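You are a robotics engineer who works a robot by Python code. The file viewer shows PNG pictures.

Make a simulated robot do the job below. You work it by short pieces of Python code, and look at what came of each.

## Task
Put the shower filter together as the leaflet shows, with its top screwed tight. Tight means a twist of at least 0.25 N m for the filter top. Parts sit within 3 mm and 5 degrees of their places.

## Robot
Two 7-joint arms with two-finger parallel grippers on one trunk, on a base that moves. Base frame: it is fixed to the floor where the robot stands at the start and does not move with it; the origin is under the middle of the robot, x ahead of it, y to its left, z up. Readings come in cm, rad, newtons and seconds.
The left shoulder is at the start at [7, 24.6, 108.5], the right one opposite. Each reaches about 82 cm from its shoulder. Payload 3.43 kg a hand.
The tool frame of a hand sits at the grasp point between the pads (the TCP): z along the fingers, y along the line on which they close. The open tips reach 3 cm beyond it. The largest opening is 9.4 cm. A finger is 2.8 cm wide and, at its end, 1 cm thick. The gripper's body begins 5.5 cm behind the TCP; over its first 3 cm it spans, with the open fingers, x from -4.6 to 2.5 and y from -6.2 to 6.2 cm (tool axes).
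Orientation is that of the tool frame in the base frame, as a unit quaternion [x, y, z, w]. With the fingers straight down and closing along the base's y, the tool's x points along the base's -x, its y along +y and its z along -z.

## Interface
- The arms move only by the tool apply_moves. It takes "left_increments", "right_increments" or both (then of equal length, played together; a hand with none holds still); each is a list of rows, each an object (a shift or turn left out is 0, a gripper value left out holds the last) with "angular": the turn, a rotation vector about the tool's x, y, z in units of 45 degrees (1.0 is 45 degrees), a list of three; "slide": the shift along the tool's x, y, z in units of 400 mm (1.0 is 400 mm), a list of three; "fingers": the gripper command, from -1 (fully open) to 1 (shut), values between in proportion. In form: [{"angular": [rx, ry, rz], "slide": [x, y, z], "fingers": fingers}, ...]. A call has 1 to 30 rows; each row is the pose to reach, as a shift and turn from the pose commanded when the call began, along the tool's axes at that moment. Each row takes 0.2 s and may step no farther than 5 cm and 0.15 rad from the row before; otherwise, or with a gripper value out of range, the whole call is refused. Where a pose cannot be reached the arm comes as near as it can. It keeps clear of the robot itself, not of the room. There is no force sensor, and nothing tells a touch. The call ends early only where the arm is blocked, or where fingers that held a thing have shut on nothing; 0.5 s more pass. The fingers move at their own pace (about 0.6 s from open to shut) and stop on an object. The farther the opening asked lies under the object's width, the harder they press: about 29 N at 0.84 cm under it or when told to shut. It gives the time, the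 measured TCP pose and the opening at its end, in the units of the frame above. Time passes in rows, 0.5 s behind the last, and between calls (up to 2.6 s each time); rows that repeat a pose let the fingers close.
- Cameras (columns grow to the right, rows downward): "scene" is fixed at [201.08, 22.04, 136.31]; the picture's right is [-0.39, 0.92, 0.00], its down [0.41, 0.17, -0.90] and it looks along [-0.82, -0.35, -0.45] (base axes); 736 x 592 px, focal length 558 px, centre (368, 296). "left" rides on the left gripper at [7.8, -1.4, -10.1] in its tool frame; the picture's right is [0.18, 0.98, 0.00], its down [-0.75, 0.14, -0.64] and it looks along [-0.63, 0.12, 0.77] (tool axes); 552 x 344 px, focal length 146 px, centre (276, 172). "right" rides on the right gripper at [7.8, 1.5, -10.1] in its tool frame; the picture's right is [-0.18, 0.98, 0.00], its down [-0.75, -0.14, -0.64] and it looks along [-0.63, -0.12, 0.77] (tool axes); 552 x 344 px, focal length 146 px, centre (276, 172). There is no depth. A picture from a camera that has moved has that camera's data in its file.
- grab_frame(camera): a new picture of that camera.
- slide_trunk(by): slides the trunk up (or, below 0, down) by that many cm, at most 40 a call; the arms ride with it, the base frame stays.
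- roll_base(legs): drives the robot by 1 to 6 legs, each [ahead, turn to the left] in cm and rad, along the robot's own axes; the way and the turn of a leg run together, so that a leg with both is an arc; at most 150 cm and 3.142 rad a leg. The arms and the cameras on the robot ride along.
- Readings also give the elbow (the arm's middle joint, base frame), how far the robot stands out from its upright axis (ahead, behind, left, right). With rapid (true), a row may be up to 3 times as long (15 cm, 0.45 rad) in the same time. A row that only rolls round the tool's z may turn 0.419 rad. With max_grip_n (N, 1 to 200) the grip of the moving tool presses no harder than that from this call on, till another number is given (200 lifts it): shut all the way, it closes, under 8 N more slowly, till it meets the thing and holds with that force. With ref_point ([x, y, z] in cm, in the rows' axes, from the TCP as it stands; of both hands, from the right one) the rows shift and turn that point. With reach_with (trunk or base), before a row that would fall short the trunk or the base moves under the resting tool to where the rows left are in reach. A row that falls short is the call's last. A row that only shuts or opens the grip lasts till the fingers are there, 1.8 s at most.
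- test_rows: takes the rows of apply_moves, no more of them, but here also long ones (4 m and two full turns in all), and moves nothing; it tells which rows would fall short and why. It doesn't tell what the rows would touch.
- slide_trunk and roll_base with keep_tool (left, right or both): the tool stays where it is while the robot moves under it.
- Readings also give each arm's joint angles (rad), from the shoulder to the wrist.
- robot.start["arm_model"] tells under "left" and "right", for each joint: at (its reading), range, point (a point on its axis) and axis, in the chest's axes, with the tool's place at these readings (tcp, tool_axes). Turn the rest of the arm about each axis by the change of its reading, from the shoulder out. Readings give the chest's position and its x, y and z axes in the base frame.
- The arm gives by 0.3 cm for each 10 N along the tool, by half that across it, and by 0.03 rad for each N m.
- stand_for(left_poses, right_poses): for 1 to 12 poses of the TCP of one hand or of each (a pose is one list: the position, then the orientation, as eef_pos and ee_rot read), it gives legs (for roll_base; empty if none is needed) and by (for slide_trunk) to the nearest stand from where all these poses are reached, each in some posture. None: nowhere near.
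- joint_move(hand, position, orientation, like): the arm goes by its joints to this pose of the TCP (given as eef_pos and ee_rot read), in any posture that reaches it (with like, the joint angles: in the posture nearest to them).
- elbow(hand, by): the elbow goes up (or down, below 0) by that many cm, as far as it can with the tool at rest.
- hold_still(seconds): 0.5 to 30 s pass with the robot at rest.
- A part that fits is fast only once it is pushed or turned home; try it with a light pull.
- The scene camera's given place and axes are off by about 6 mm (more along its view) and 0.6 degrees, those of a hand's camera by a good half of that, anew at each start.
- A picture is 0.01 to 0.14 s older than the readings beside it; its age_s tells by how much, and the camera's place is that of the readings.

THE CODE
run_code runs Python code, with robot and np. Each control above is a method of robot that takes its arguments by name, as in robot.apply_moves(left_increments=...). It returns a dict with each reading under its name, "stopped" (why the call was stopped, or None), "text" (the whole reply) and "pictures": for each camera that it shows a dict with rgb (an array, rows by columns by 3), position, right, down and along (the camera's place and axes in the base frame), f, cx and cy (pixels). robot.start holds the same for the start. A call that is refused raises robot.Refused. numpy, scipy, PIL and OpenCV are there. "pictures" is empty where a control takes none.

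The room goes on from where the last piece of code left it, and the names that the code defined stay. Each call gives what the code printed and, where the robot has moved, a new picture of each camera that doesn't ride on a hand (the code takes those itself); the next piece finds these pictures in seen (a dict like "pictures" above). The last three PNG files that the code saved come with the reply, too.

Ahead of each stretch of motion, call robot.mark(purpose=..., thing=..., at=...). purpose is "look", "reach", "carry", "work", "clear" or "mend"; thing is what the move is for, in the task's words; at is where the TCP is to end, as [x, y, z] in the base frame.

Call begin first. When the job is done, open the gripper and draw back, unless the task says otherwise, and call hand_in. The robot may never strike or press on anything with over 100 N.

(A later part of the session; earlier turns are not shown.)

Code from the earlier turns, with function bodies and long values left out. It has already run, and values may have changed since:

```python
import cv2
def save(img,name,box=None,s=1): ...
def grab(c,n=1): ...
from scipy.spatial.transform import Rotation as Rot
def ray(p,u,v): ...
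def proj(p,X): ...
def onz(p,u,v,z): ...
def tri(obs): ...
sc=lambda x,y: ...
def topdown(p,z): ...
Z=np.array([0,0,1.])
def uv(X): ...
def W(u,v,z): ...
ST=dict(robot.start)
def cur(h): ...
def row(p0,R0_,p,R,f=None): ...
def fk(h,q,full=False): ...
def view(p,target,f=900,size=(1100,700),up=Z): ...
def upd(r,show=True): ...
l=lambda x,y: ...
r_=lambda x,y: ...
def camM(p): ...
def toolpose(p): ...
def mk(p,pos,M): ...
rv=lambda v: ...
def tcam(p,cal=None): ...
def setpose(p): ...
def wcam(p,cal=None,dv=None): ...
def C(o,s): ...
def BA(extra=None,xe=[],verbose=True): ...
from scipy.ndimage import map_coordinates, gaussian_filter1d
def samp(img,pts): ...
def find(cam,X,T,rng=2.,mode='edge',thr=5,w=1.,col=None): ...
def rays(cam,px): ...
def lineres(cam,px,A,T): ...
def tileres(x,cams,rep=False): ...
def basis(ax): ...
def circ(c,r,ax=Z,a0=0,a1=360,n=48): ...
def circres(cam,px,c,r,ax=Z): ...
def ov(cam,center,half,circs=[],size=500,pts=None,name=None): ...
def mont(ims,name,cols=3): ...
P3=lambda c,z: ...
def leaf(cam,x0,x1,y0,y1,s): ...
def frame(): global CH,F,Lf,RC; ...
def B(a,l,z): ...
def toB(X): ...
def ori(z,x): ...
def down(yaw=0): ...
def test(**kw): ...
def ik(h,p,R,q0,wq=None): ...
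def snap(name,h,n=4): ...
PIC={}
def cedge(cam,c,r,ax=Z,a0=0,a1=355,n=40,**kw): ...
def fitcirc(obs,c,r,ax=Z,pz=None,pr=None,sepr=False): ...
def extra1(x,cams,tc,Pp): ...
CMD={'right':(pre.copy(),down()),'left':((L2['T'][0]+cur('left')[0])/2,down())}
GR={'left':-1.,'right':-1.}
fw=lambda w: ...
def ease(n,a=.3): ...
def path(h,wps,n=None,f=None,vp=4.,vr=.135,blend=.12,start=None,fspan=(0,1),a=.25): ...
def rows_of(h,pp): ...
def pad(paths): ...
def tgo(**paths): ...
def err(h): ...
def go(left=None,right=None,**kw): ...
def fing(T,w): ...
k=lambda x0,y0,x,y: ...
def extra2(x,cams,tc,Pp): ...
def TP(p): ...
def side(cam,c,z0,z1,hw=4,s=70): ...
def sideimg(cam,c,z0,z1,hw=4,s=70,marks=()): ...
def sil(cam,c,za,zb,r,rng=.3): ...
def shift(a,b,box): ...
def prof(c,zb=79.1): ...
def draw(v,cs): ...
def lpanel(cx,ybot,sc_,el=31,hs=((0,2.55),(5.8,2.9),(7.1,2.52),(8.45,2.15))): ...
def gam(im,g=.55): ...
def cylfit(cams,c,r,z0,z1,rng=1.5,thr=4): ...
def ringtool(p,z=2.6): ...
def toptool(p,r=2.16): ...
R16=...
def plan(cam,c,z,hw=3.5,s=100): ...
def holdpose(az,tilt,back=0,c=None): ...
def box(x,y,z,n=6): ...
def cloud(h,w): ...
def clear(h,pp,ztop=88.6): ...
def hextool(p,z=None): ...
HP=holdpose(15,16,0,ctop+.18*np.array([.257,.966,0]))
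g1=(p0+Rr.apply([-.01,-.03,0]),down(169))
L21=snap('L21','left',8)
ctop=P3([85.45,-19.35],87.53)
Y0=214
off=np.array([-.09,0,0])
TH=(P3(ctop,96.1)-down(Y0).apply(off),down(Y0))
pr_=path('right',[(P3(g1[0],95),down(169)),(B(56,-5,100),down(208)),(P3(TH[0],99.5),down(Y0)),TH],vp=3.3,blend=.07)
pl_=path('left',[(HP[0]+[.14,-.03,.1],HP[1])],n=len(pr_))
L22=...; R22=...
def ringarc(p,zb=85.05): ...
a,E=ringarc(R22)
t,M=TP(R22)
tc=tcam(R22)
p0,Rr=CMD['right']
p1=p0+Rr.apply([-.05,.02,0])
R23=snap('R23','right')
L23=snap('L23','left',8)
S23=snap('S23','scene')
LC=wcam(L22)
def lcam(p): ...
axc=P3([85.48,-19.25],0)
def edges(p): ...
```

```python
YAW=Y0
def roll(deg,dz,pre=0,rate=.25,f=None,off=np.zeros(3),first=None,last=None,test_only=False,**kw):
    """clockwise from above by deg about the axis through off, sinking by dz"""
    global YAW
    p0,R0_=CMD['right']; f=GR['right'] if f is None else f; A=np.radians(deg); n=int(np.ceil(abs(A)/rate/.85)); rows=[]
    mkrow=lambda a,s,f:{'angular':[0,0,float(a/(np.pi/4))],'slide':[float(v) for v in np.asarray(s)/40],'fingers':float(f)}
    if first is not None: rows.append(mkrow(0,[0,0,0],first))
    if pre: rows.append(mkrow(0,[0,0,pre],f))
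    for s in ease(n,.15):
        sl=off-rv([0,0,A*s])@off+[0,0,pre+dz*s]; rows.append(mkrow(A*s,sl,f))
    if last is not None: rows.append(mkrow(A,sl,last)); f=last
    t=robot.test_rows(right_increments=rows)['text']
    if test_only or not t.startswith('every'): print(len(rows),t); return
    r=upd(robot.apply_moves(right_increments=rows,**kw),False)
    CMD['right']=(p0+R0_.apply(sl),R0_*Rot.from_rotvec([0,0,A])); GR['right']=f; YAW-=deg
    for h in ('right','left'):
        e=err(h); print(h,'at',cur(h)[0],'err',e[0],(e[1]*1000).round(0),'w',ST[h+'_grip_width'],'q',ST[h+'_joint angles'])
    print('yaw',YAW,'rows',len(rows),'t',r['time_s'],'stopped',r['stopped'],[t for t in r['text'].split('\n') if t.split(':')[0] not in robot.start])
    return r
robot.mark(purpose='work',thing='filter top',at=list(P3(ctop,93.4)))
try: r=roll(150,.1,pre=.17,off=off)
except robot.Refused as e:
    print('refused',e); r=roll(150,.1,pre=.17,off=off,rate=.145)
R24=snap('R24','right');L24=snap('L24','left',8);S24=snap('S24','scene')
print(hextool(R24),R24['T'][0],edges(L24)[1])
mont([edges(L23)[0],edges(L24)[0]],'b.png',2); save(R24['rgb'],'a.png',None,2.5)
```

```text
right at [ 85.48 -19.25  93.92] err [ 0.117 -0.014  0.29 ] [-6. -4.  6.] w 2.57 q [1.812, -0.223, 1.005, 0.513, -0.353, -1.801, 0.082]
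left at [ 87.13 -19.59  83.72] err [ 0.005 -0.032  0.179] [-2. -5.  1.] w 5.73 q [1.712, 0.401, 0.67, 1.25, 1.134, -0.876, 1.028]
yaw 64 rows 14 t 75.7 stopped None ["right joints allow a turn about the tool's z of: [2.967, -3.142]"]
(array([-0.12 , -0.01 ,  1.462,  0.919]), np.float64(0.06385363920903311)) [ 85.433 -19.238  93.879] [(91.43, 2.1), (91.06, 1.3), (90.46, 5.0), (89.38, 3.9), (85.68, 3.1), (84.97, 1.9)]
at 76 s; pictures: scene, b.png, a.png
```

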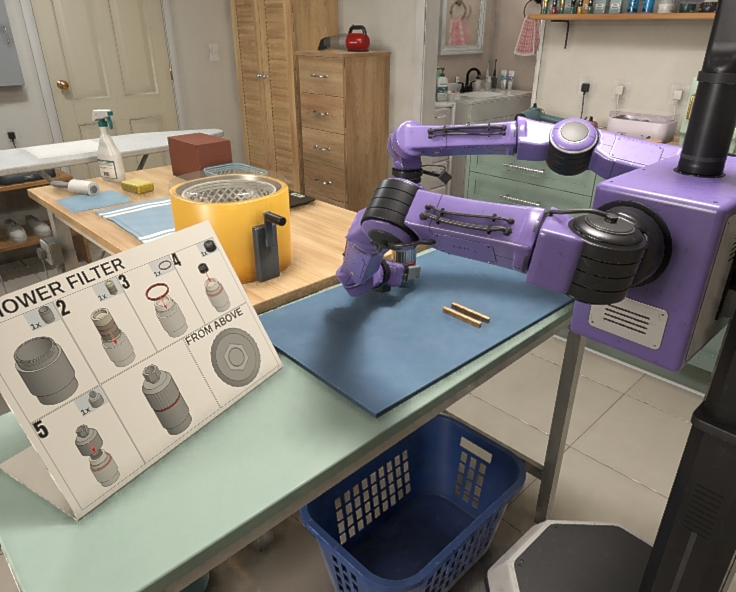

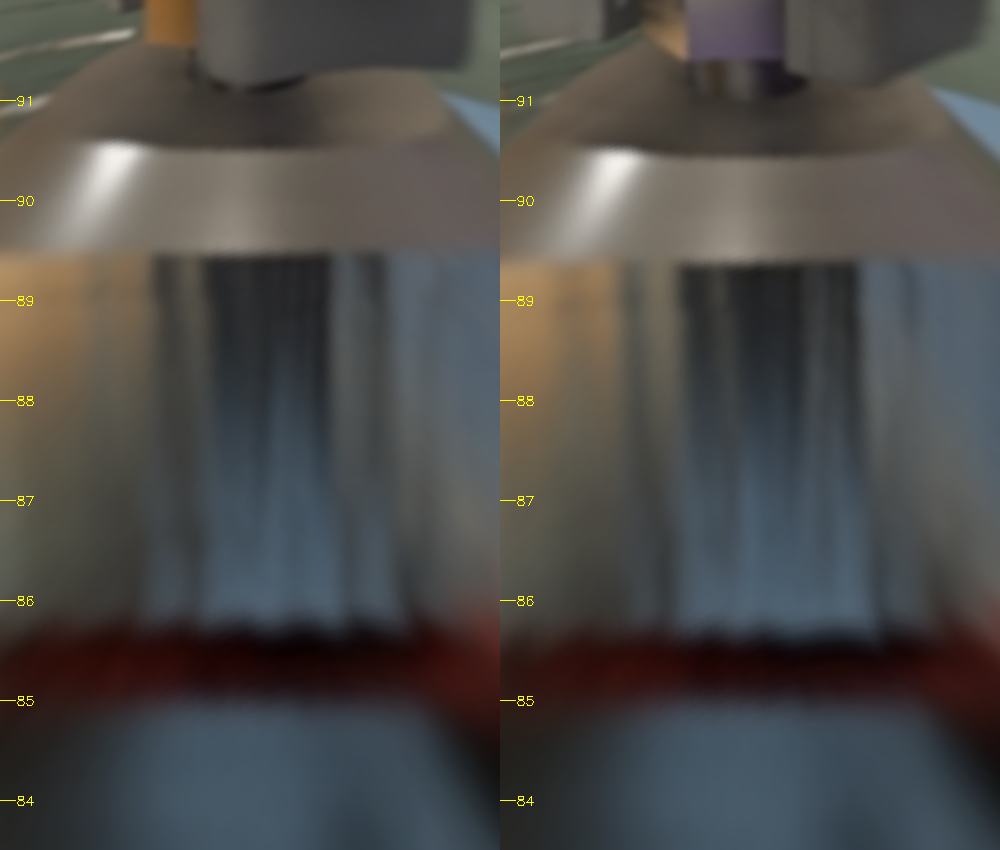

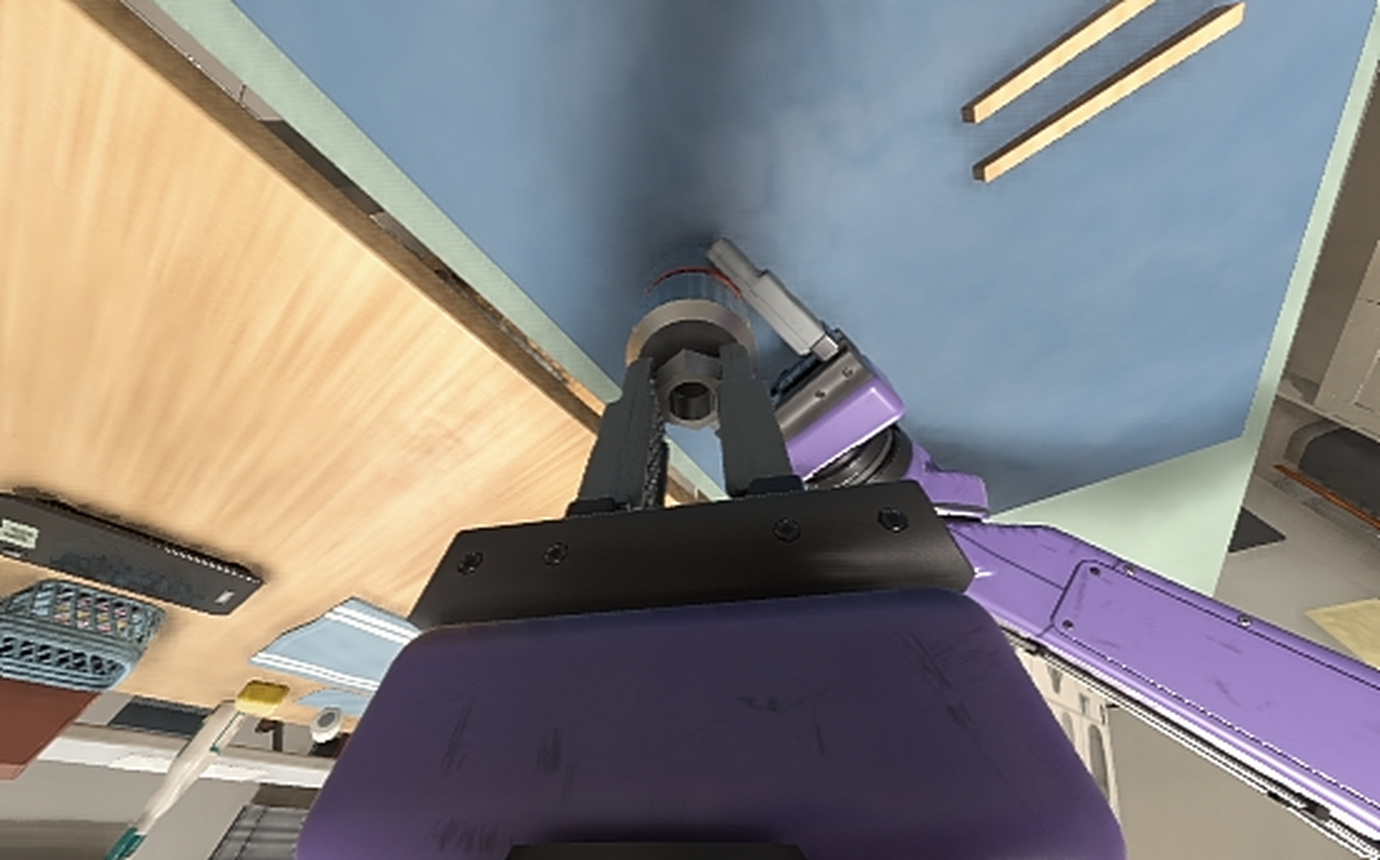

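```python
r=roll(155,.05,off=off)
R25=snap('R25','right');L25=snap('L25','left',8);S25=snap('S25','scene')
print(hextool(R25),R25['T'][0],edges(L25)[1])
mont([edges(L24)[0],edges(L25)[0]],'b.png',2)
```

```text
right at [ 85.46 -19.26  94.  ] err [-0.043  0.082  0.42 ] [0. 0. 1.] w 2.57 q [1.88, -0.312, 0.625, 0.48, 0.03, -1.738, 2.686]
left at [ 87.14 -19.59  83.71] err [ 0.015 -0.032  0.169] [-2. -2.  1.] w 5.73 q [1.71, 0.401, 0.672, 1.25, 1.134, -0.878, 1.028]
yaw -91 rows 13 t 78.7 stopped None ["right joints allow a turn about the tool's z of: [0.349, -5.934]"]
(array([-0.112, -0.001,  1.462,  0.923]), np.float64(0.07480094107467918)) [ 85.452 -19.26   93.903] [(91.34, 2.2), (91.0, 1.7), (90.38, 5.0), (89.29, 3.9), (85.59, 3.0), (84.97, 1.9)]
at 79 s; pictures: scene, b.png
```

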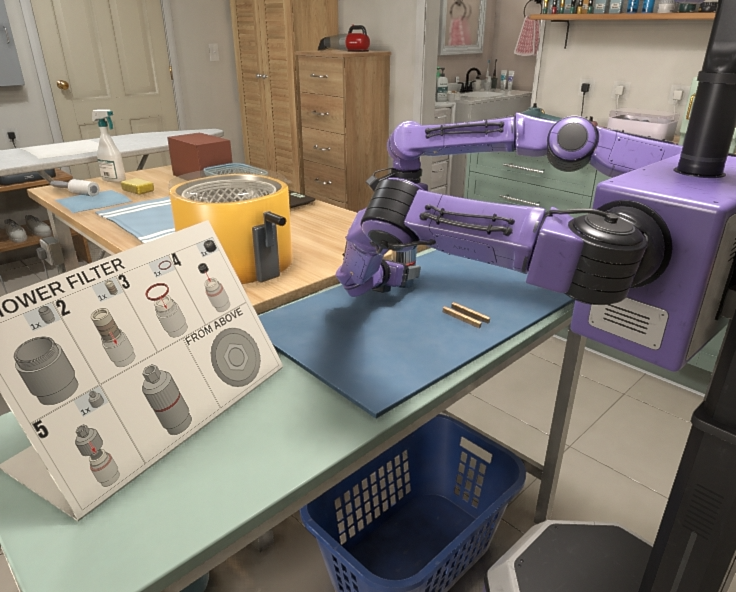

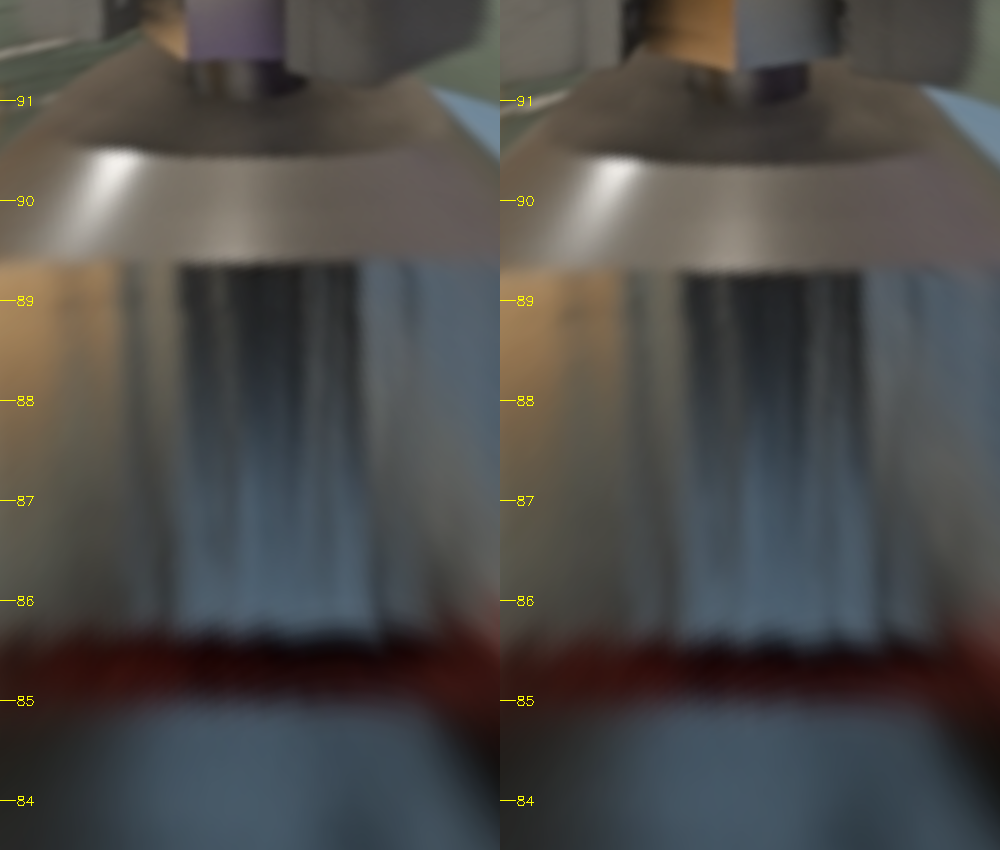

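```python
def regrip(deg,pt,lift,grip=None):
    global YAW
    p0,R0_=CMD['right']; A=-np.radians(deg); n=int(np.ceil(abs(A)/.39/.85)); sl=R0_.inv().apply(pt-p0); fo=fw(4.4); s0=np.array([0,0,-lift])
    mkrow=lambda a,s,f:{'angular':[0,0,float(a/(np.pi/4))],'slide':[float(v) for v in np.asarray(s)/40],'fingers':float(f)}
    rows=[mkrow(0,s0,GR['right']),mkrow(0,s0,fo)]+[mkrow(A*s,s0+(sl-s0)*s,fo) for s in ease(n,.15)]
    t=robot.test_rows(right_increments=rows)['text']
    if not t.startswith('every'): print(t); return
    r=upd(robot.apply_moves(right_increments=rows),False)
    CMD['right']=(np.array(pt),R0_*Rot.from_rotvec([0,0,A])); GR['right']=fo; YAW+=deg
    e=err('right'); print('at',cur('right')[0],'err',e[0],(e[1]*1000).round(0),'w',ST['right_grip_width'],'q',ST['right_joint angles'],'yaw',YAW,r['stopped'],r['time_s'])
    return r
r=regrip(300,np.array([85.37,-19.32,93.75]),.28)
R26=snap('R26','right');L26=snap('L26','left',8)
print(hextool(R26),R26['T'][0],edges(L26)[1])
mont([edges(L25)[0],edges(L26)[0]],'b.png',2); mont([gam(ov(tcam(p),(276,145),40,[],640),.7) for p in (R25,R26)],'a.png',2)
```

```text
at [ 85.37 -19.32  93.59] err [ 0.    0.   -0.16] [ 3.  3. -1.] w 4.38 q [1.733, -0.215, 1.257, 0.469, -0.581, -1.899, -2.379] yaw 209 None 83.1
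(array([-0.131, -0.199,  1.462,  0.941]), np.float64(0.01026235611235394)) [ 85.374 -19.364  93.718] [(91.57, 2.1), (91.0, 0.8), (90.63, 1.6), (90.37, 3.9), (89.29, 3.8), (85.59, 2.9), (84.97, 1.8)]
at 83 s; pictures: scene, b.png, a.png
```

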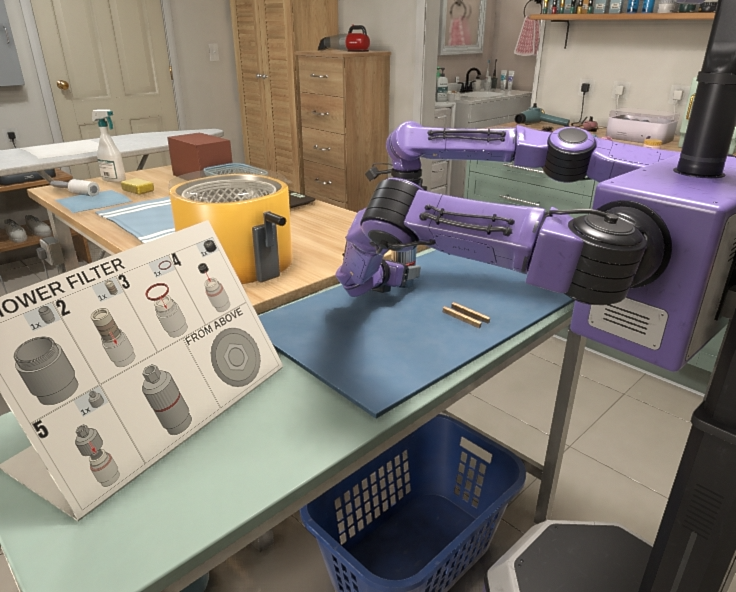

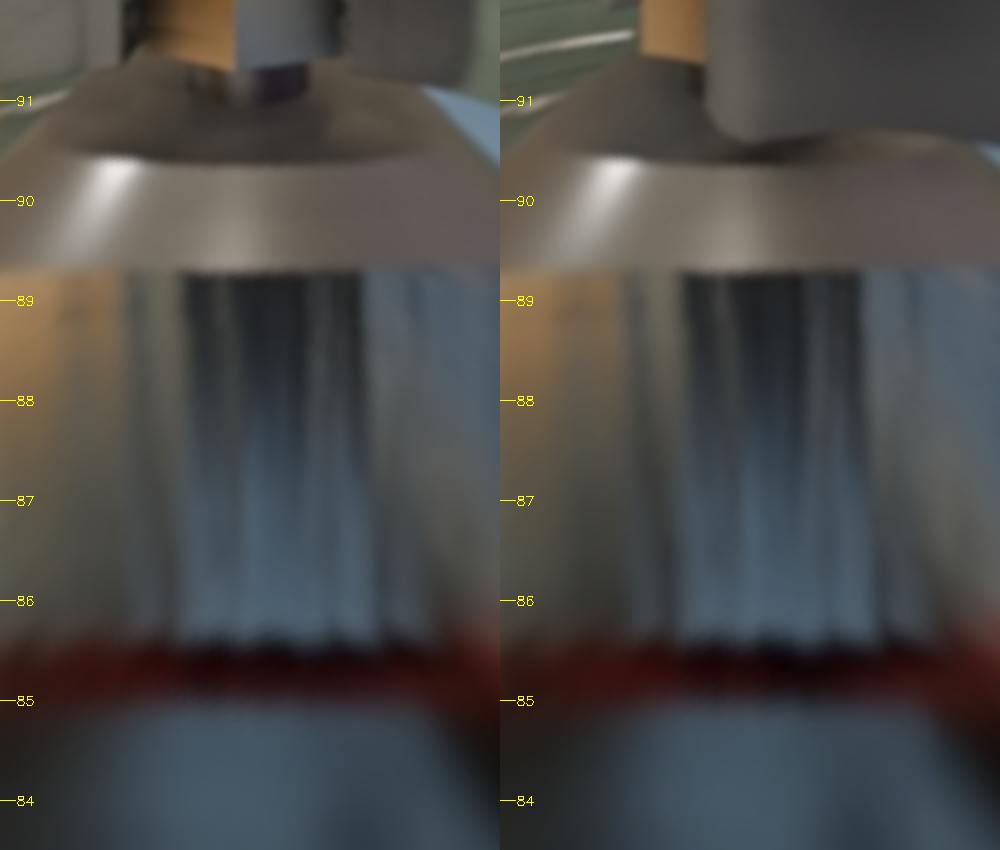

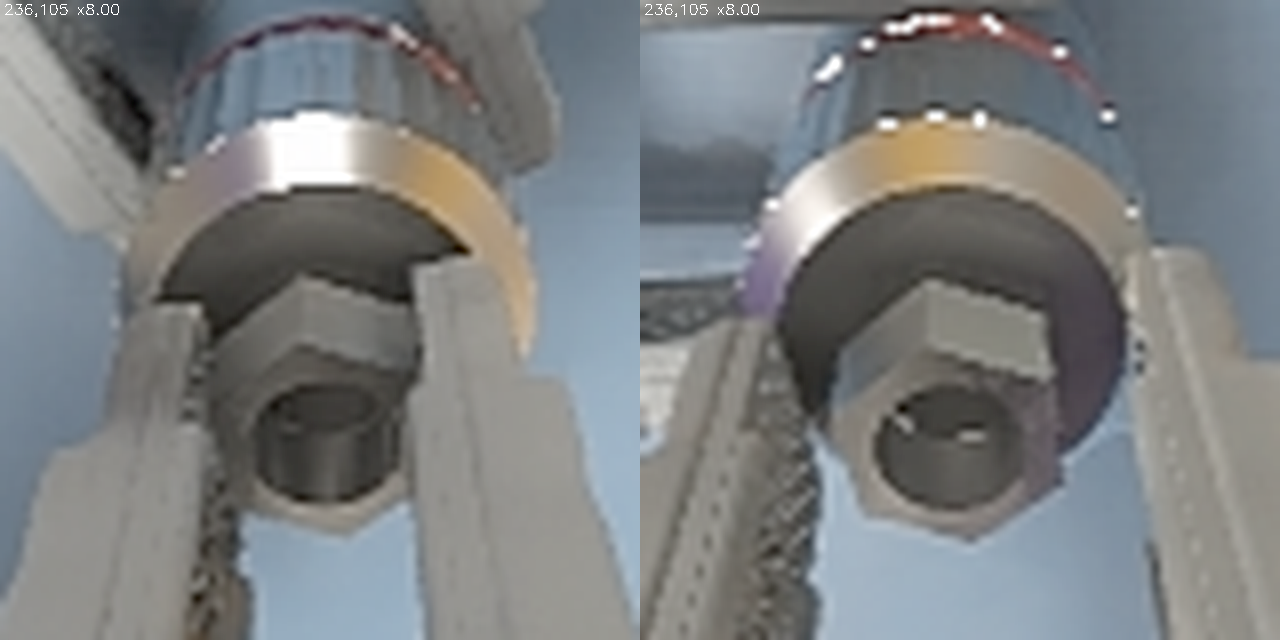

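```python
def roll(deg,dz,rate=.25,s0=None,off=np.zeros(3),**kw):
    global YAW
    p0,R0_=CMD['right']; A=np.radians(deg); n=max(2,int(np.ceil(abs(A)/rate/.85))); rows=[]
    mkrow=lambda a,s,f:{'angular':[0,0,float(a/(np.pi/4))],'slide':[float(v) for v in np.asarray(s)/40],'fingers':float(f)}
    if s0 is not None: rows+=[mkrow(0,s0,fw(3.6)),mkrow(0,s0,1)]
    else: s0=np.zeros(3)
    for s in ease(n,.15):
        sl=np.array(s0)+off-rv([0,0,A*s])@off+[0,0,dz*s]; rows.append(mkrow(A*s,sl,1))
    t=robot.test_rows(right_increments=rows)['text']
    if not t.startswith('every'): print(len(rows),t); return
    r=upd(robot.apply_moves(right_increments=rows,**kw),False)
    CMD['right']=(p0+R0_.apply(sl),R0_*Rot.from_rotvec([0,0,A])); GR['right']=1; YAW-=deg
    for h in ('right','left'):
        e=err(h); print(h,'at',cur(h)[0],'err',e[0],(e[1]*1000).round(0),'w',ST[h+'_grip_width'],'q',ST[h+'_joint angles'])
    print('yaw',YAW,'rows',len(rows),'t',r['time_s'],'stopped',r['stopped'],[t for t in r['text'].split('\n') if t.split(':')[0] not in robot.start])
    return r
NP=26
def look():
    global NP
    Rp,Lp=PIC[f'R{NP}'],PIC[f'L{NP}']; NP+=1
    Rn=snap(f'R{NP}','right');Ln=snap(f'L{NP}','left',8)
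    print(hextool(Rn),Rn['T'][0],'rot err',(Rot.from_matrix(Rn['T'][1])*CMD['right'][1].inv()).as_rotvec()*1000,edges(Ln)[1])
    mont([edges(Lp)[0],edges(Ln)[0]],'b.png',2); mont([gam(ov(tcam(p),(276,145),40,[],640),.7) for p in (Rp,Rn)],'a.png',2)
r=roll(240,.2,s0=[-.06,-.16,0],max_grip_n=18); look()
```

```text
right at [ 85.62 -19.36  93.67] err [ 0.096 -0.114  0.12 ] [-5.  3. -6.] w 2.58 q [1.876, -0.293, 0.688, 0.503, -0.045, -1.728, 1.658]
left at [ 87.17 -19.58  83.72] err [ 0.045 -0.022  0.179] [-4. -2. -2.] w 5.73 q [1.709, 0.403, 0.672, 1.25, 1.134, -0.88, 1.025]
yaw -31 rows 22 t 88.6 stopped None ["right joints allow a turn about the tool's z of: [1.396, -4.887]"]
(array([-0.068, -0.024,  1.462,  0.933]), np.float64(0.040395740719533196)) [ 85.555 -19.283  93.638] rot err [-5.202  2.618 -4.88 ] [(91.62, 1.1), (91.0, 1.7), (90.25, 4.6), (89.15, 3.7), (85.46, 2.6), (84.97, 1.8)]
at 89 s; pictures: scene, b.png, a.png
```

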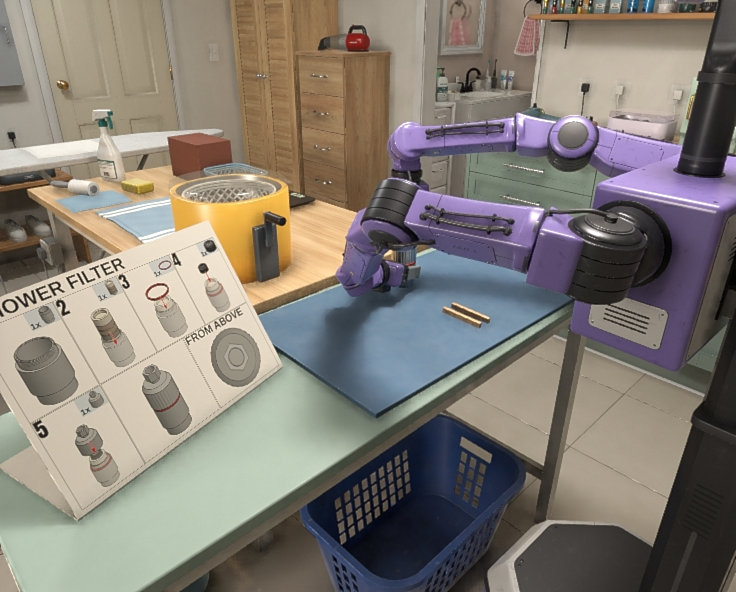

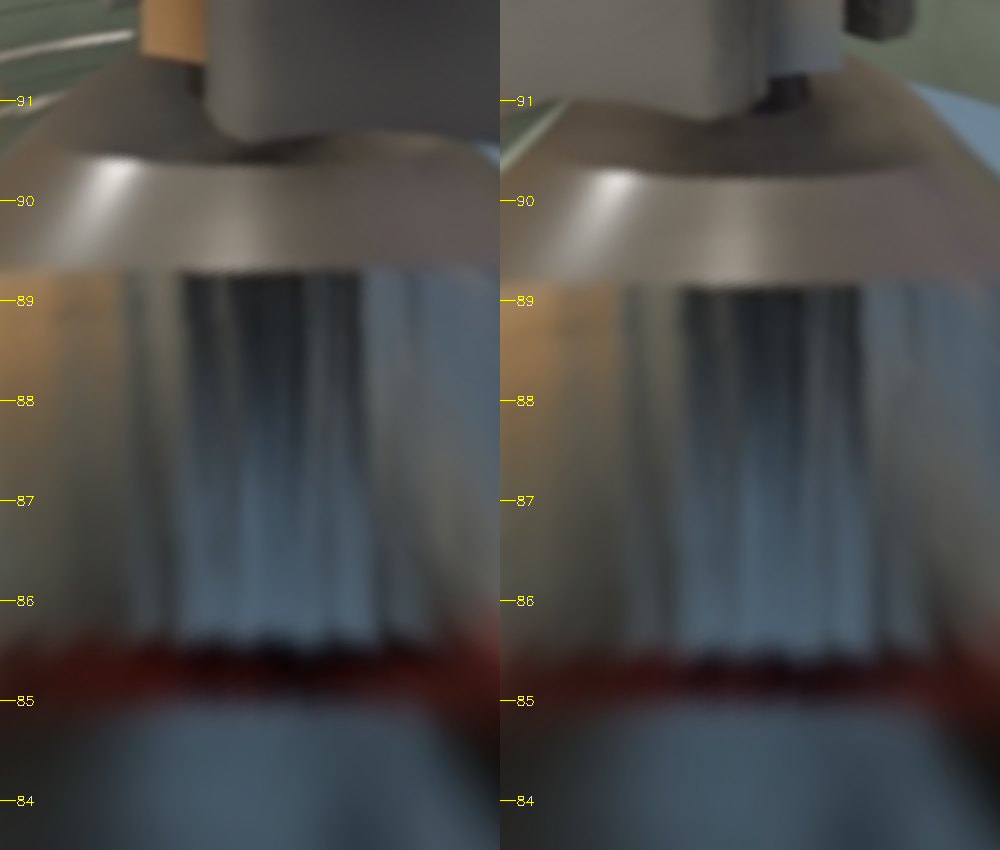

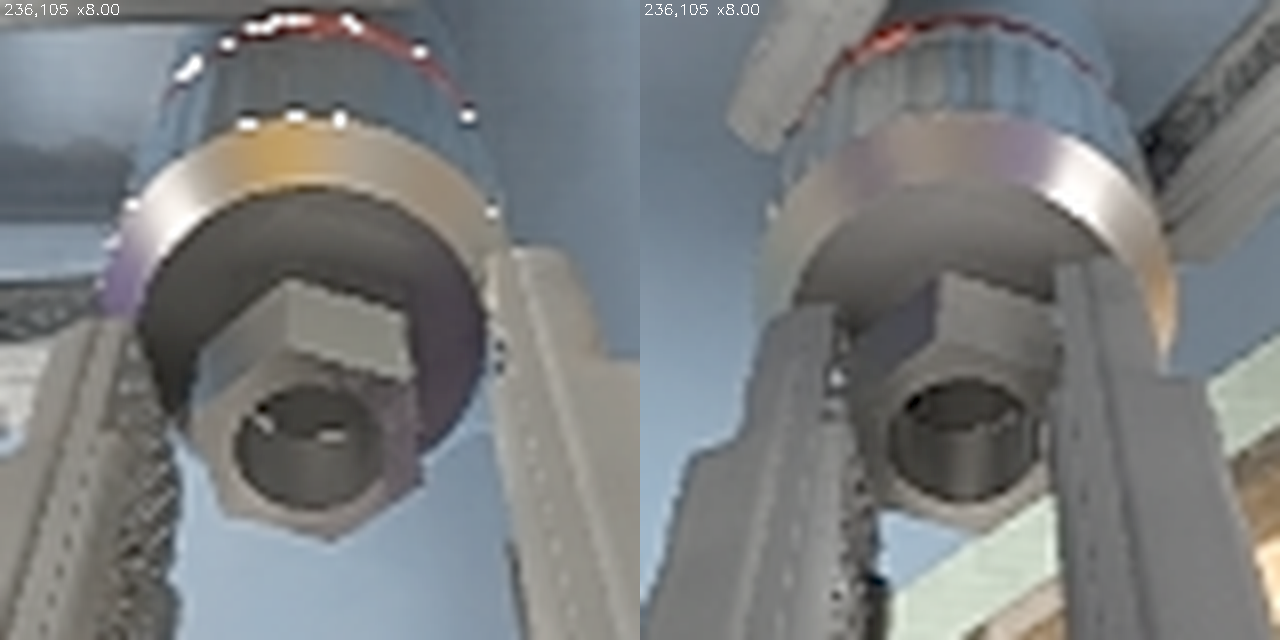

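```python
r=roll(60,.04); look()
```

```text
right at [ 85.4  -19.24  93.63] err [-0.124  0.006  0.12 ] [-4.  1. -6.] w 2.58 q [1.904, -0.311, 0.585, 0.522, 0.058, -1.698, 2.674]
left at [ 87.16 -19.58  83.72] err [ 0.035 -0.022  0.179] [-3. -2. -1.] w 5.73 q [1.71, 0.403, 0.672, 1.25, 1.134, -0.878, 1.026]
yaw -91 rows 5 t 90.1 stopped None ["right joints allow a turn about the tool's z of: [0.349, -5.934]"]
(array([-0.062, -0.002,  1.462,  0.93 ]), np.float64(0.057574517052349644)) [ 85.475 -19.166  93.645] rot err [-4.219  0.308 -7.295] [(91.2, 2.2), (90.96, 2.0), (90.22, 4.6), (89.12, 3.5), (85.44, 2.5), (84.97, 1.8)]
at 90 s; pictures: scene, b.png, a.png
```

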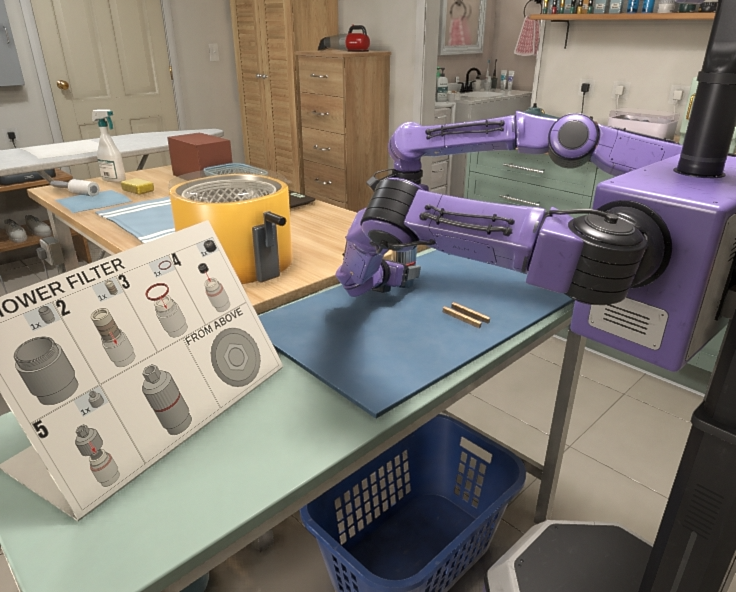

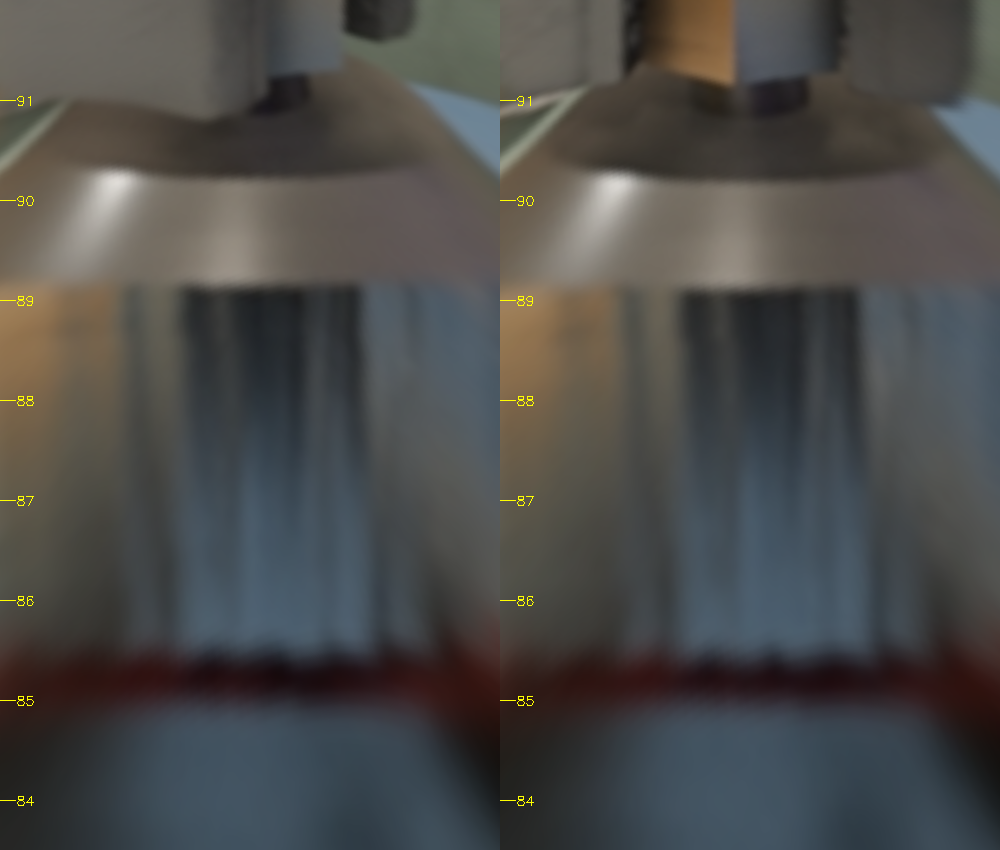

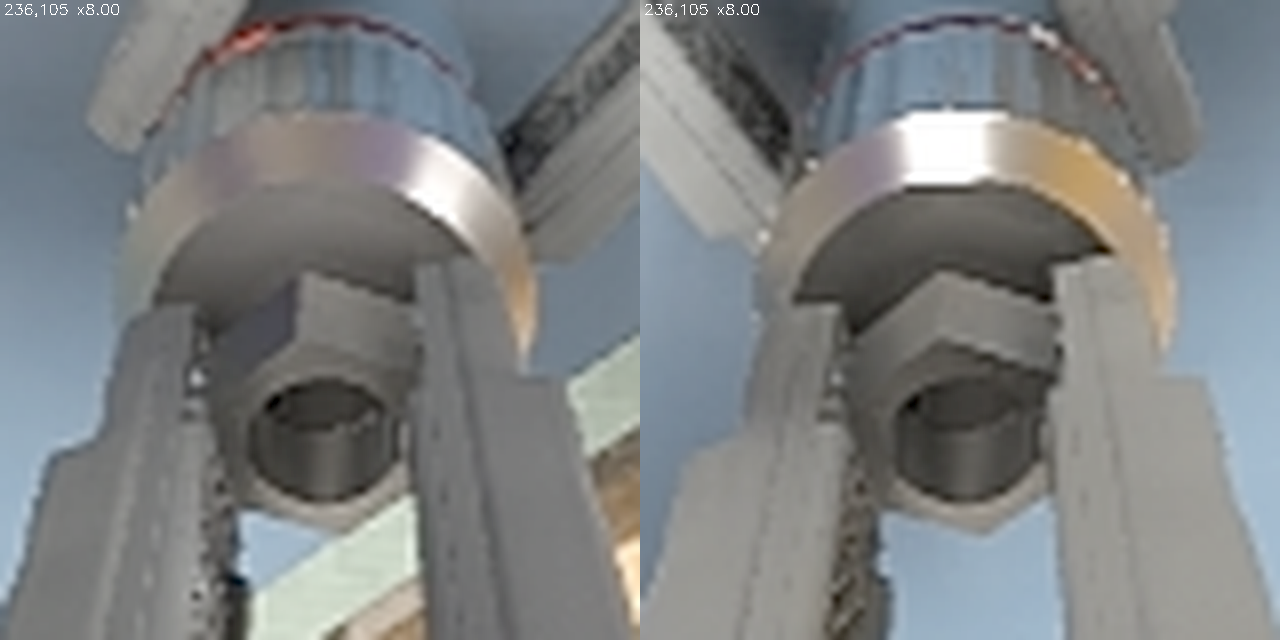

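```python
r=regrip(300,np.array([85.51,-19.24,93.6]),.08); look()
xx=hextool(PIC[f'R{NP}'],1.4)[0]; print(xx)
if np.abs(xx[:2]).max()<.3:
    r=roll(75,.1,s0=[xx[0]*.6,xx[1]*.8,0],rate=.2); look()
```

```text
at [ 85.52 -19.17  93.48] err [ 0.01  0.07 -0.12] [ 0. -3.  0.] w 4.39 q [1.726, -0.192, 1.29, 0.511, -0.62, -1.888, -2.363] yaw 209 None 94.7
(array([-0.124, -0.048,  1.462,  0.945]), np.float64(0.022975646445419804)) [ 85.584 -19.13   93.505] rot err [ 1.592 -2.089  1.12 ] [(91.59, 1.3), (91.25, 1.8), (91.06, 1.5), (90.24, 3.5), (89.12, 3.7), (85.44, 2.5), (84.97, 1.9)]
[-0.078 -0.035  1.4    0.942]
right at [ 85.64 -19.34  93.55] err [ 0.107 -0.149  0.05 ] [-4. -1. -6.] w 2.6 q [1.777, -0.208, 1.127, 0.522, -0.475, -1.829, -1.089]
left at [ 87.16 -19.59  83.71] err [ 0.035 -0.032  0.169] [-2. -5. -2.] w 5.73 q [1.716, 0.403, 0.67, 1.253, 1.133, -0.88, 1.028]
yaw 134 rows 10 t 98.1 stopped None ["right joints allow a turn about the tool's z of: [4.189, -1.92]"]
(array([-0.136, -0.014,  1.462,  0.925]), np.float64(0.09588789925181132)) [ 85.612 -19.307  93.474] rot err [-3.405 -0.38  -4.258] [(91.19, 1.9), (90.58, 1.8), (90.18, 5.1), (89.08, 3.4), (85.37, 2.3), (84.97, 1.9)]
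at 98 s; pictures: scene, b.png, a.png
```

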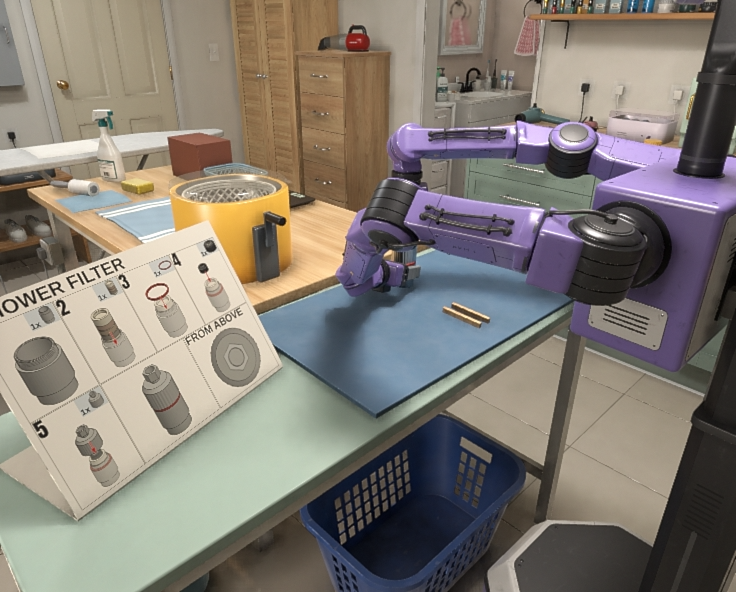

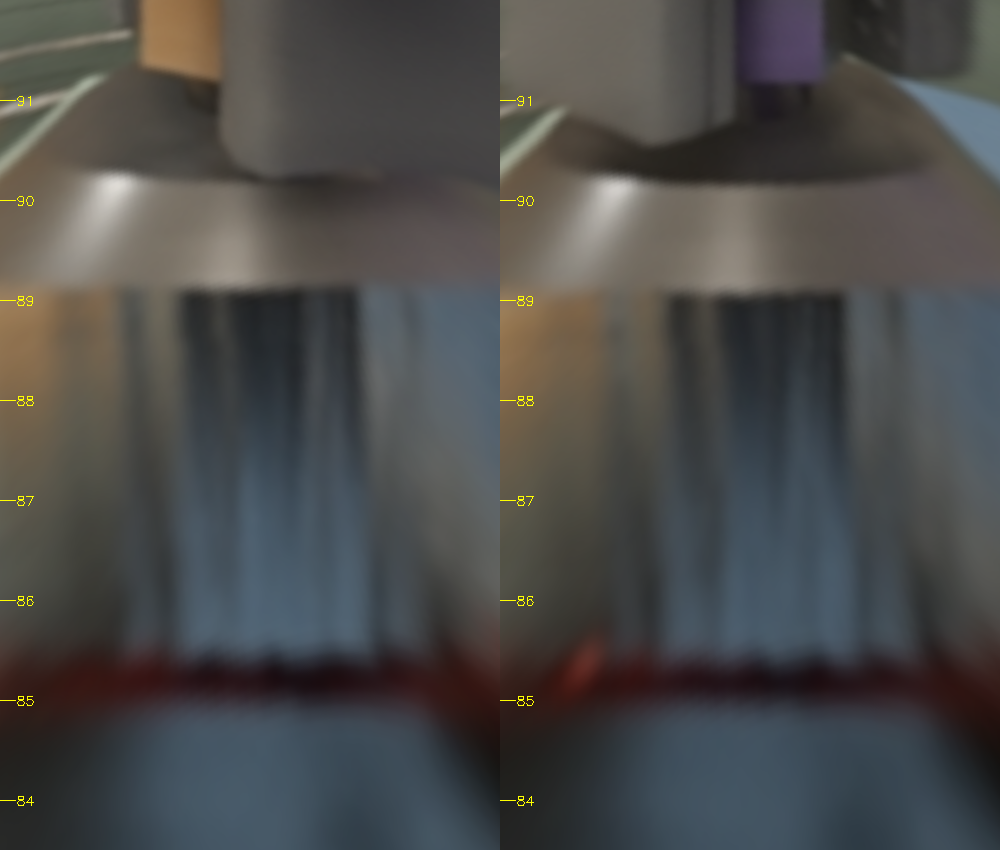

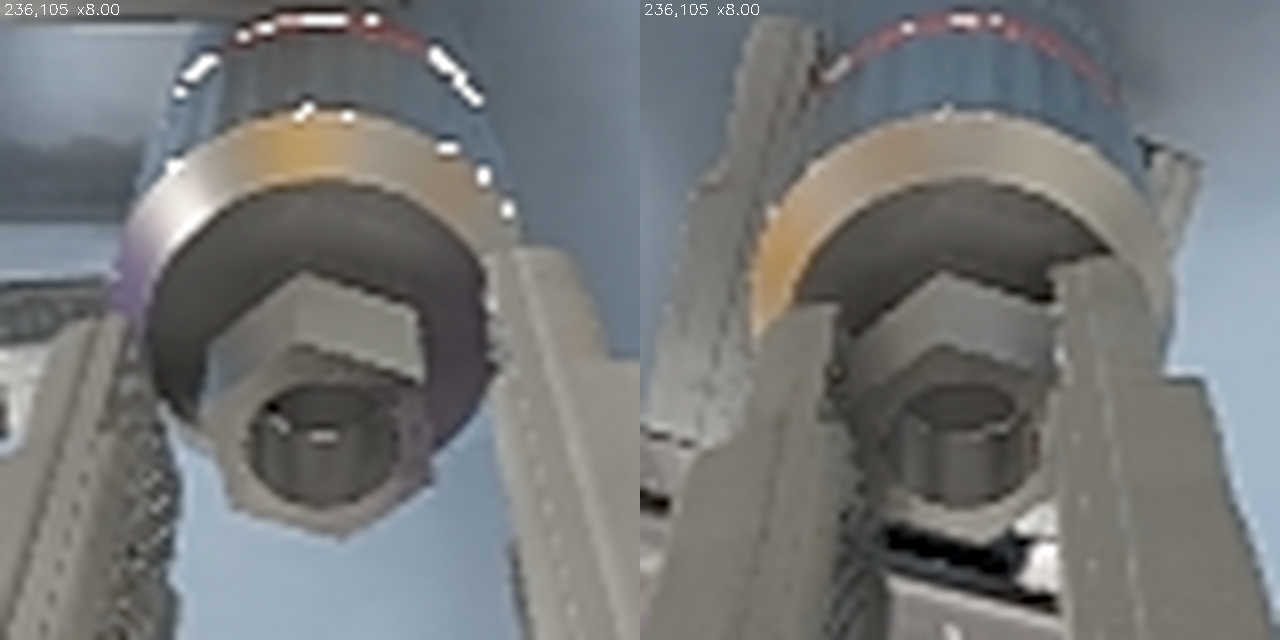

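```python
r=roll(45,.025,rate=.15); look()
```

```text
right at [ 85.65 -19.38  93.53] err [ 0.117 -0.189  0.055] [-2. -2.  5.] w 2.6 q [1.812, -0.229, 0.99, 0.517, -0.347, -1.785, -0.353]
left at [ 87.16 -19.57  83.72] err [ 0.035 -0.012  0.179] [-6. -2. -1.] w 5.73 q [1.714, 0.403, 0.672, 1.253, 1.133, -0.878, 1.025]
yaw 89 rows 7 t 99.8 stopped None ["right joints allow a turn about the tool's z of: [3.491, -2.793]"]
(array([-0.126, -0.08 ,  1.462,  0.927]), np.float64(0.057573471294293695)) [ 85.633 -19.339  93.476] rot err [-5.568 -0.33   3.23 ] [(91.14, 1.8), (90.79, 1.7), (90.16, 4.8), (89.05, 3.6), (85.35, 2.3), (84.97, 1.9)]
at 100 s; pictures: scene, b.png, a.png
```

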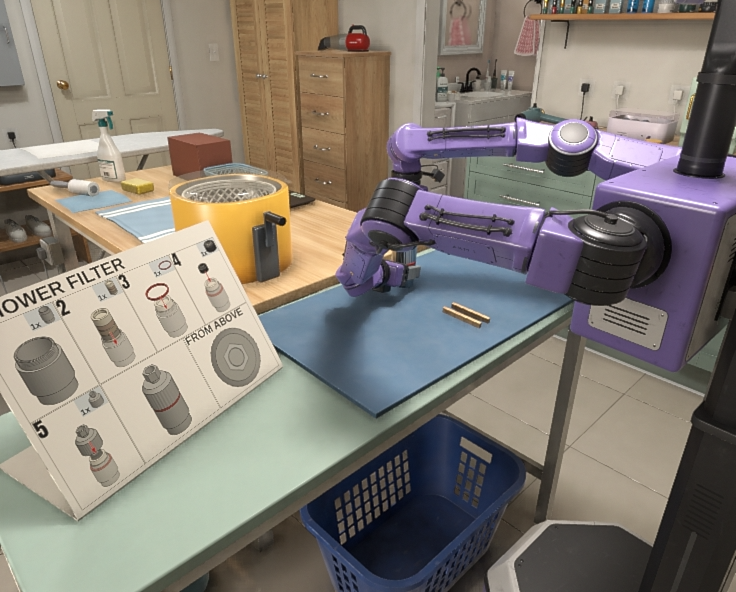

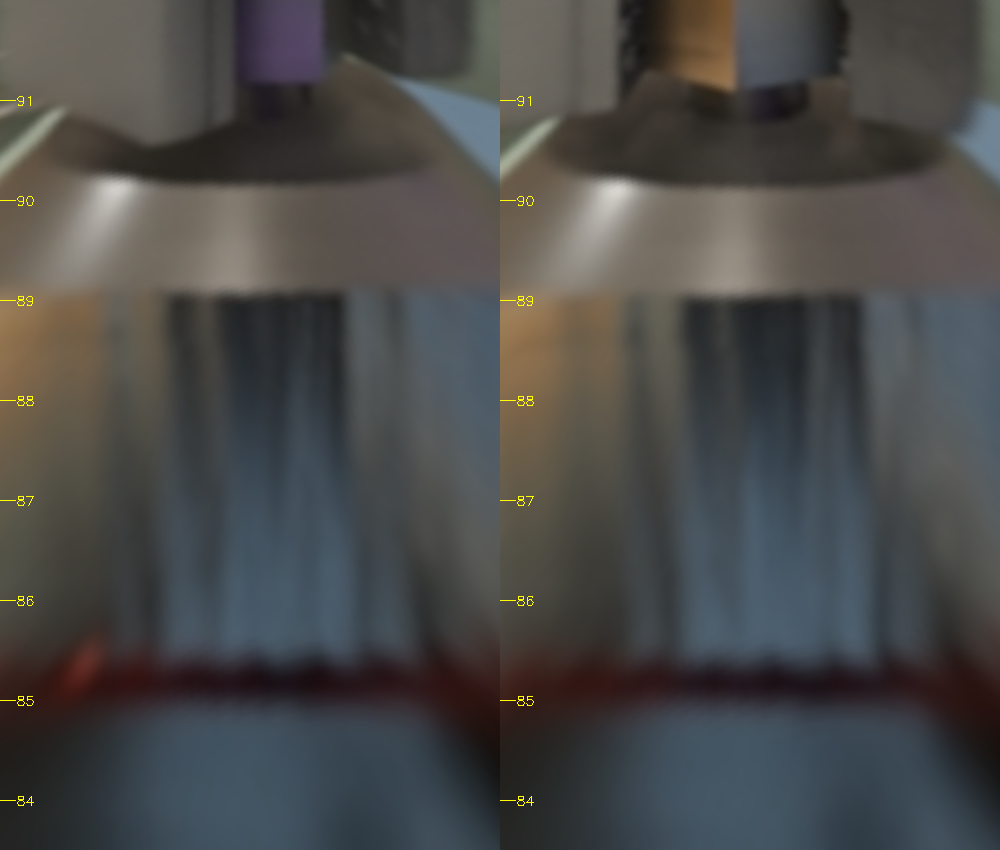

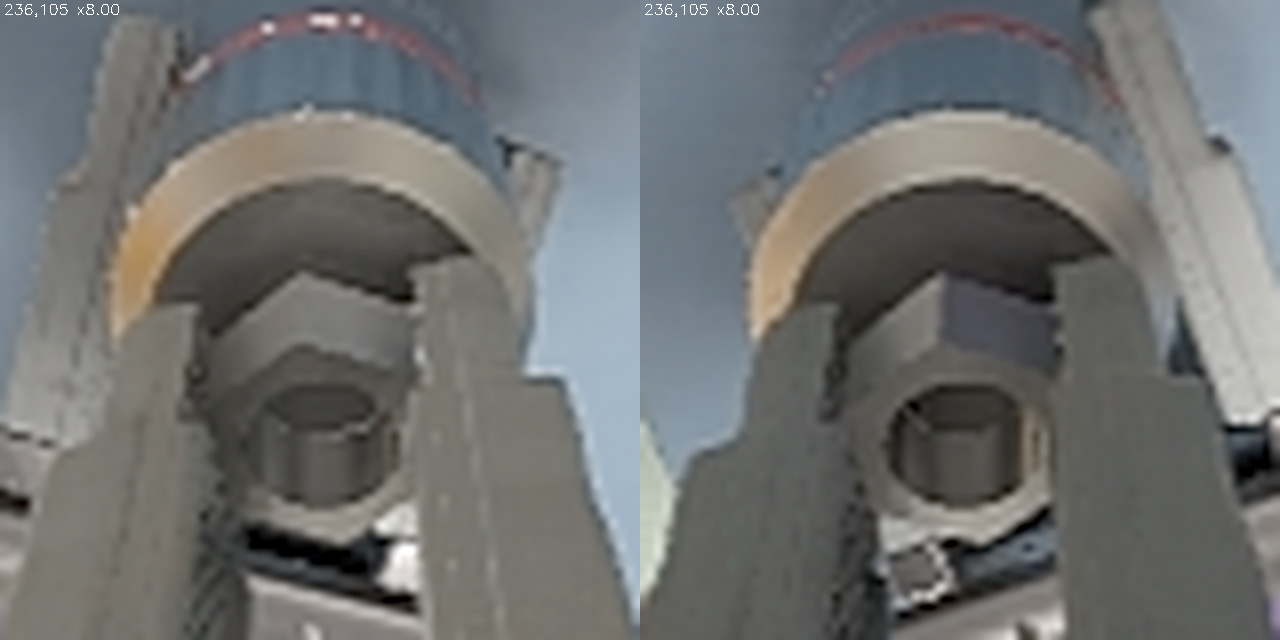

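```python
r=roll(30,.015,rate=.12); look()
```

```text
right at [ 85.6  -19.37  93.43] err [ 0.067 -0.179 -0.03 ] [-5.  3.  2.] w 2.6 q [1.833, -0.25, 0.899, 0.51, -0.26, -1.766, 0.145]
left at [ 87.17 -19.57  83.72] err [ 0.045 -0.012  0.179] [-6. -2. -1.] w 5.73 q [1.712, 0.405, 0.672, 1.255, 1.134, -0.88, 1.023]
yaw 59 rows 6 t 101.5 stopped None ["right joints allow a turn about the tool's z of: [2.967, -3.316]"]
(array([-0.133, -0.031,  1.462,  0.947]), np.float64(0.09470529992394144)) [ 85.601 -19.366  93.455] rot err [-4.707  1.422  3.081] [(91.16, 1.8), (90.94, 2.0), (90.55, 1.6), (90.15, 4.8), (89.03, 3.4), (85.34, 2.3), (84.97, 1.9)]
at 101 s; pictures: scene, b.png, a.png
```

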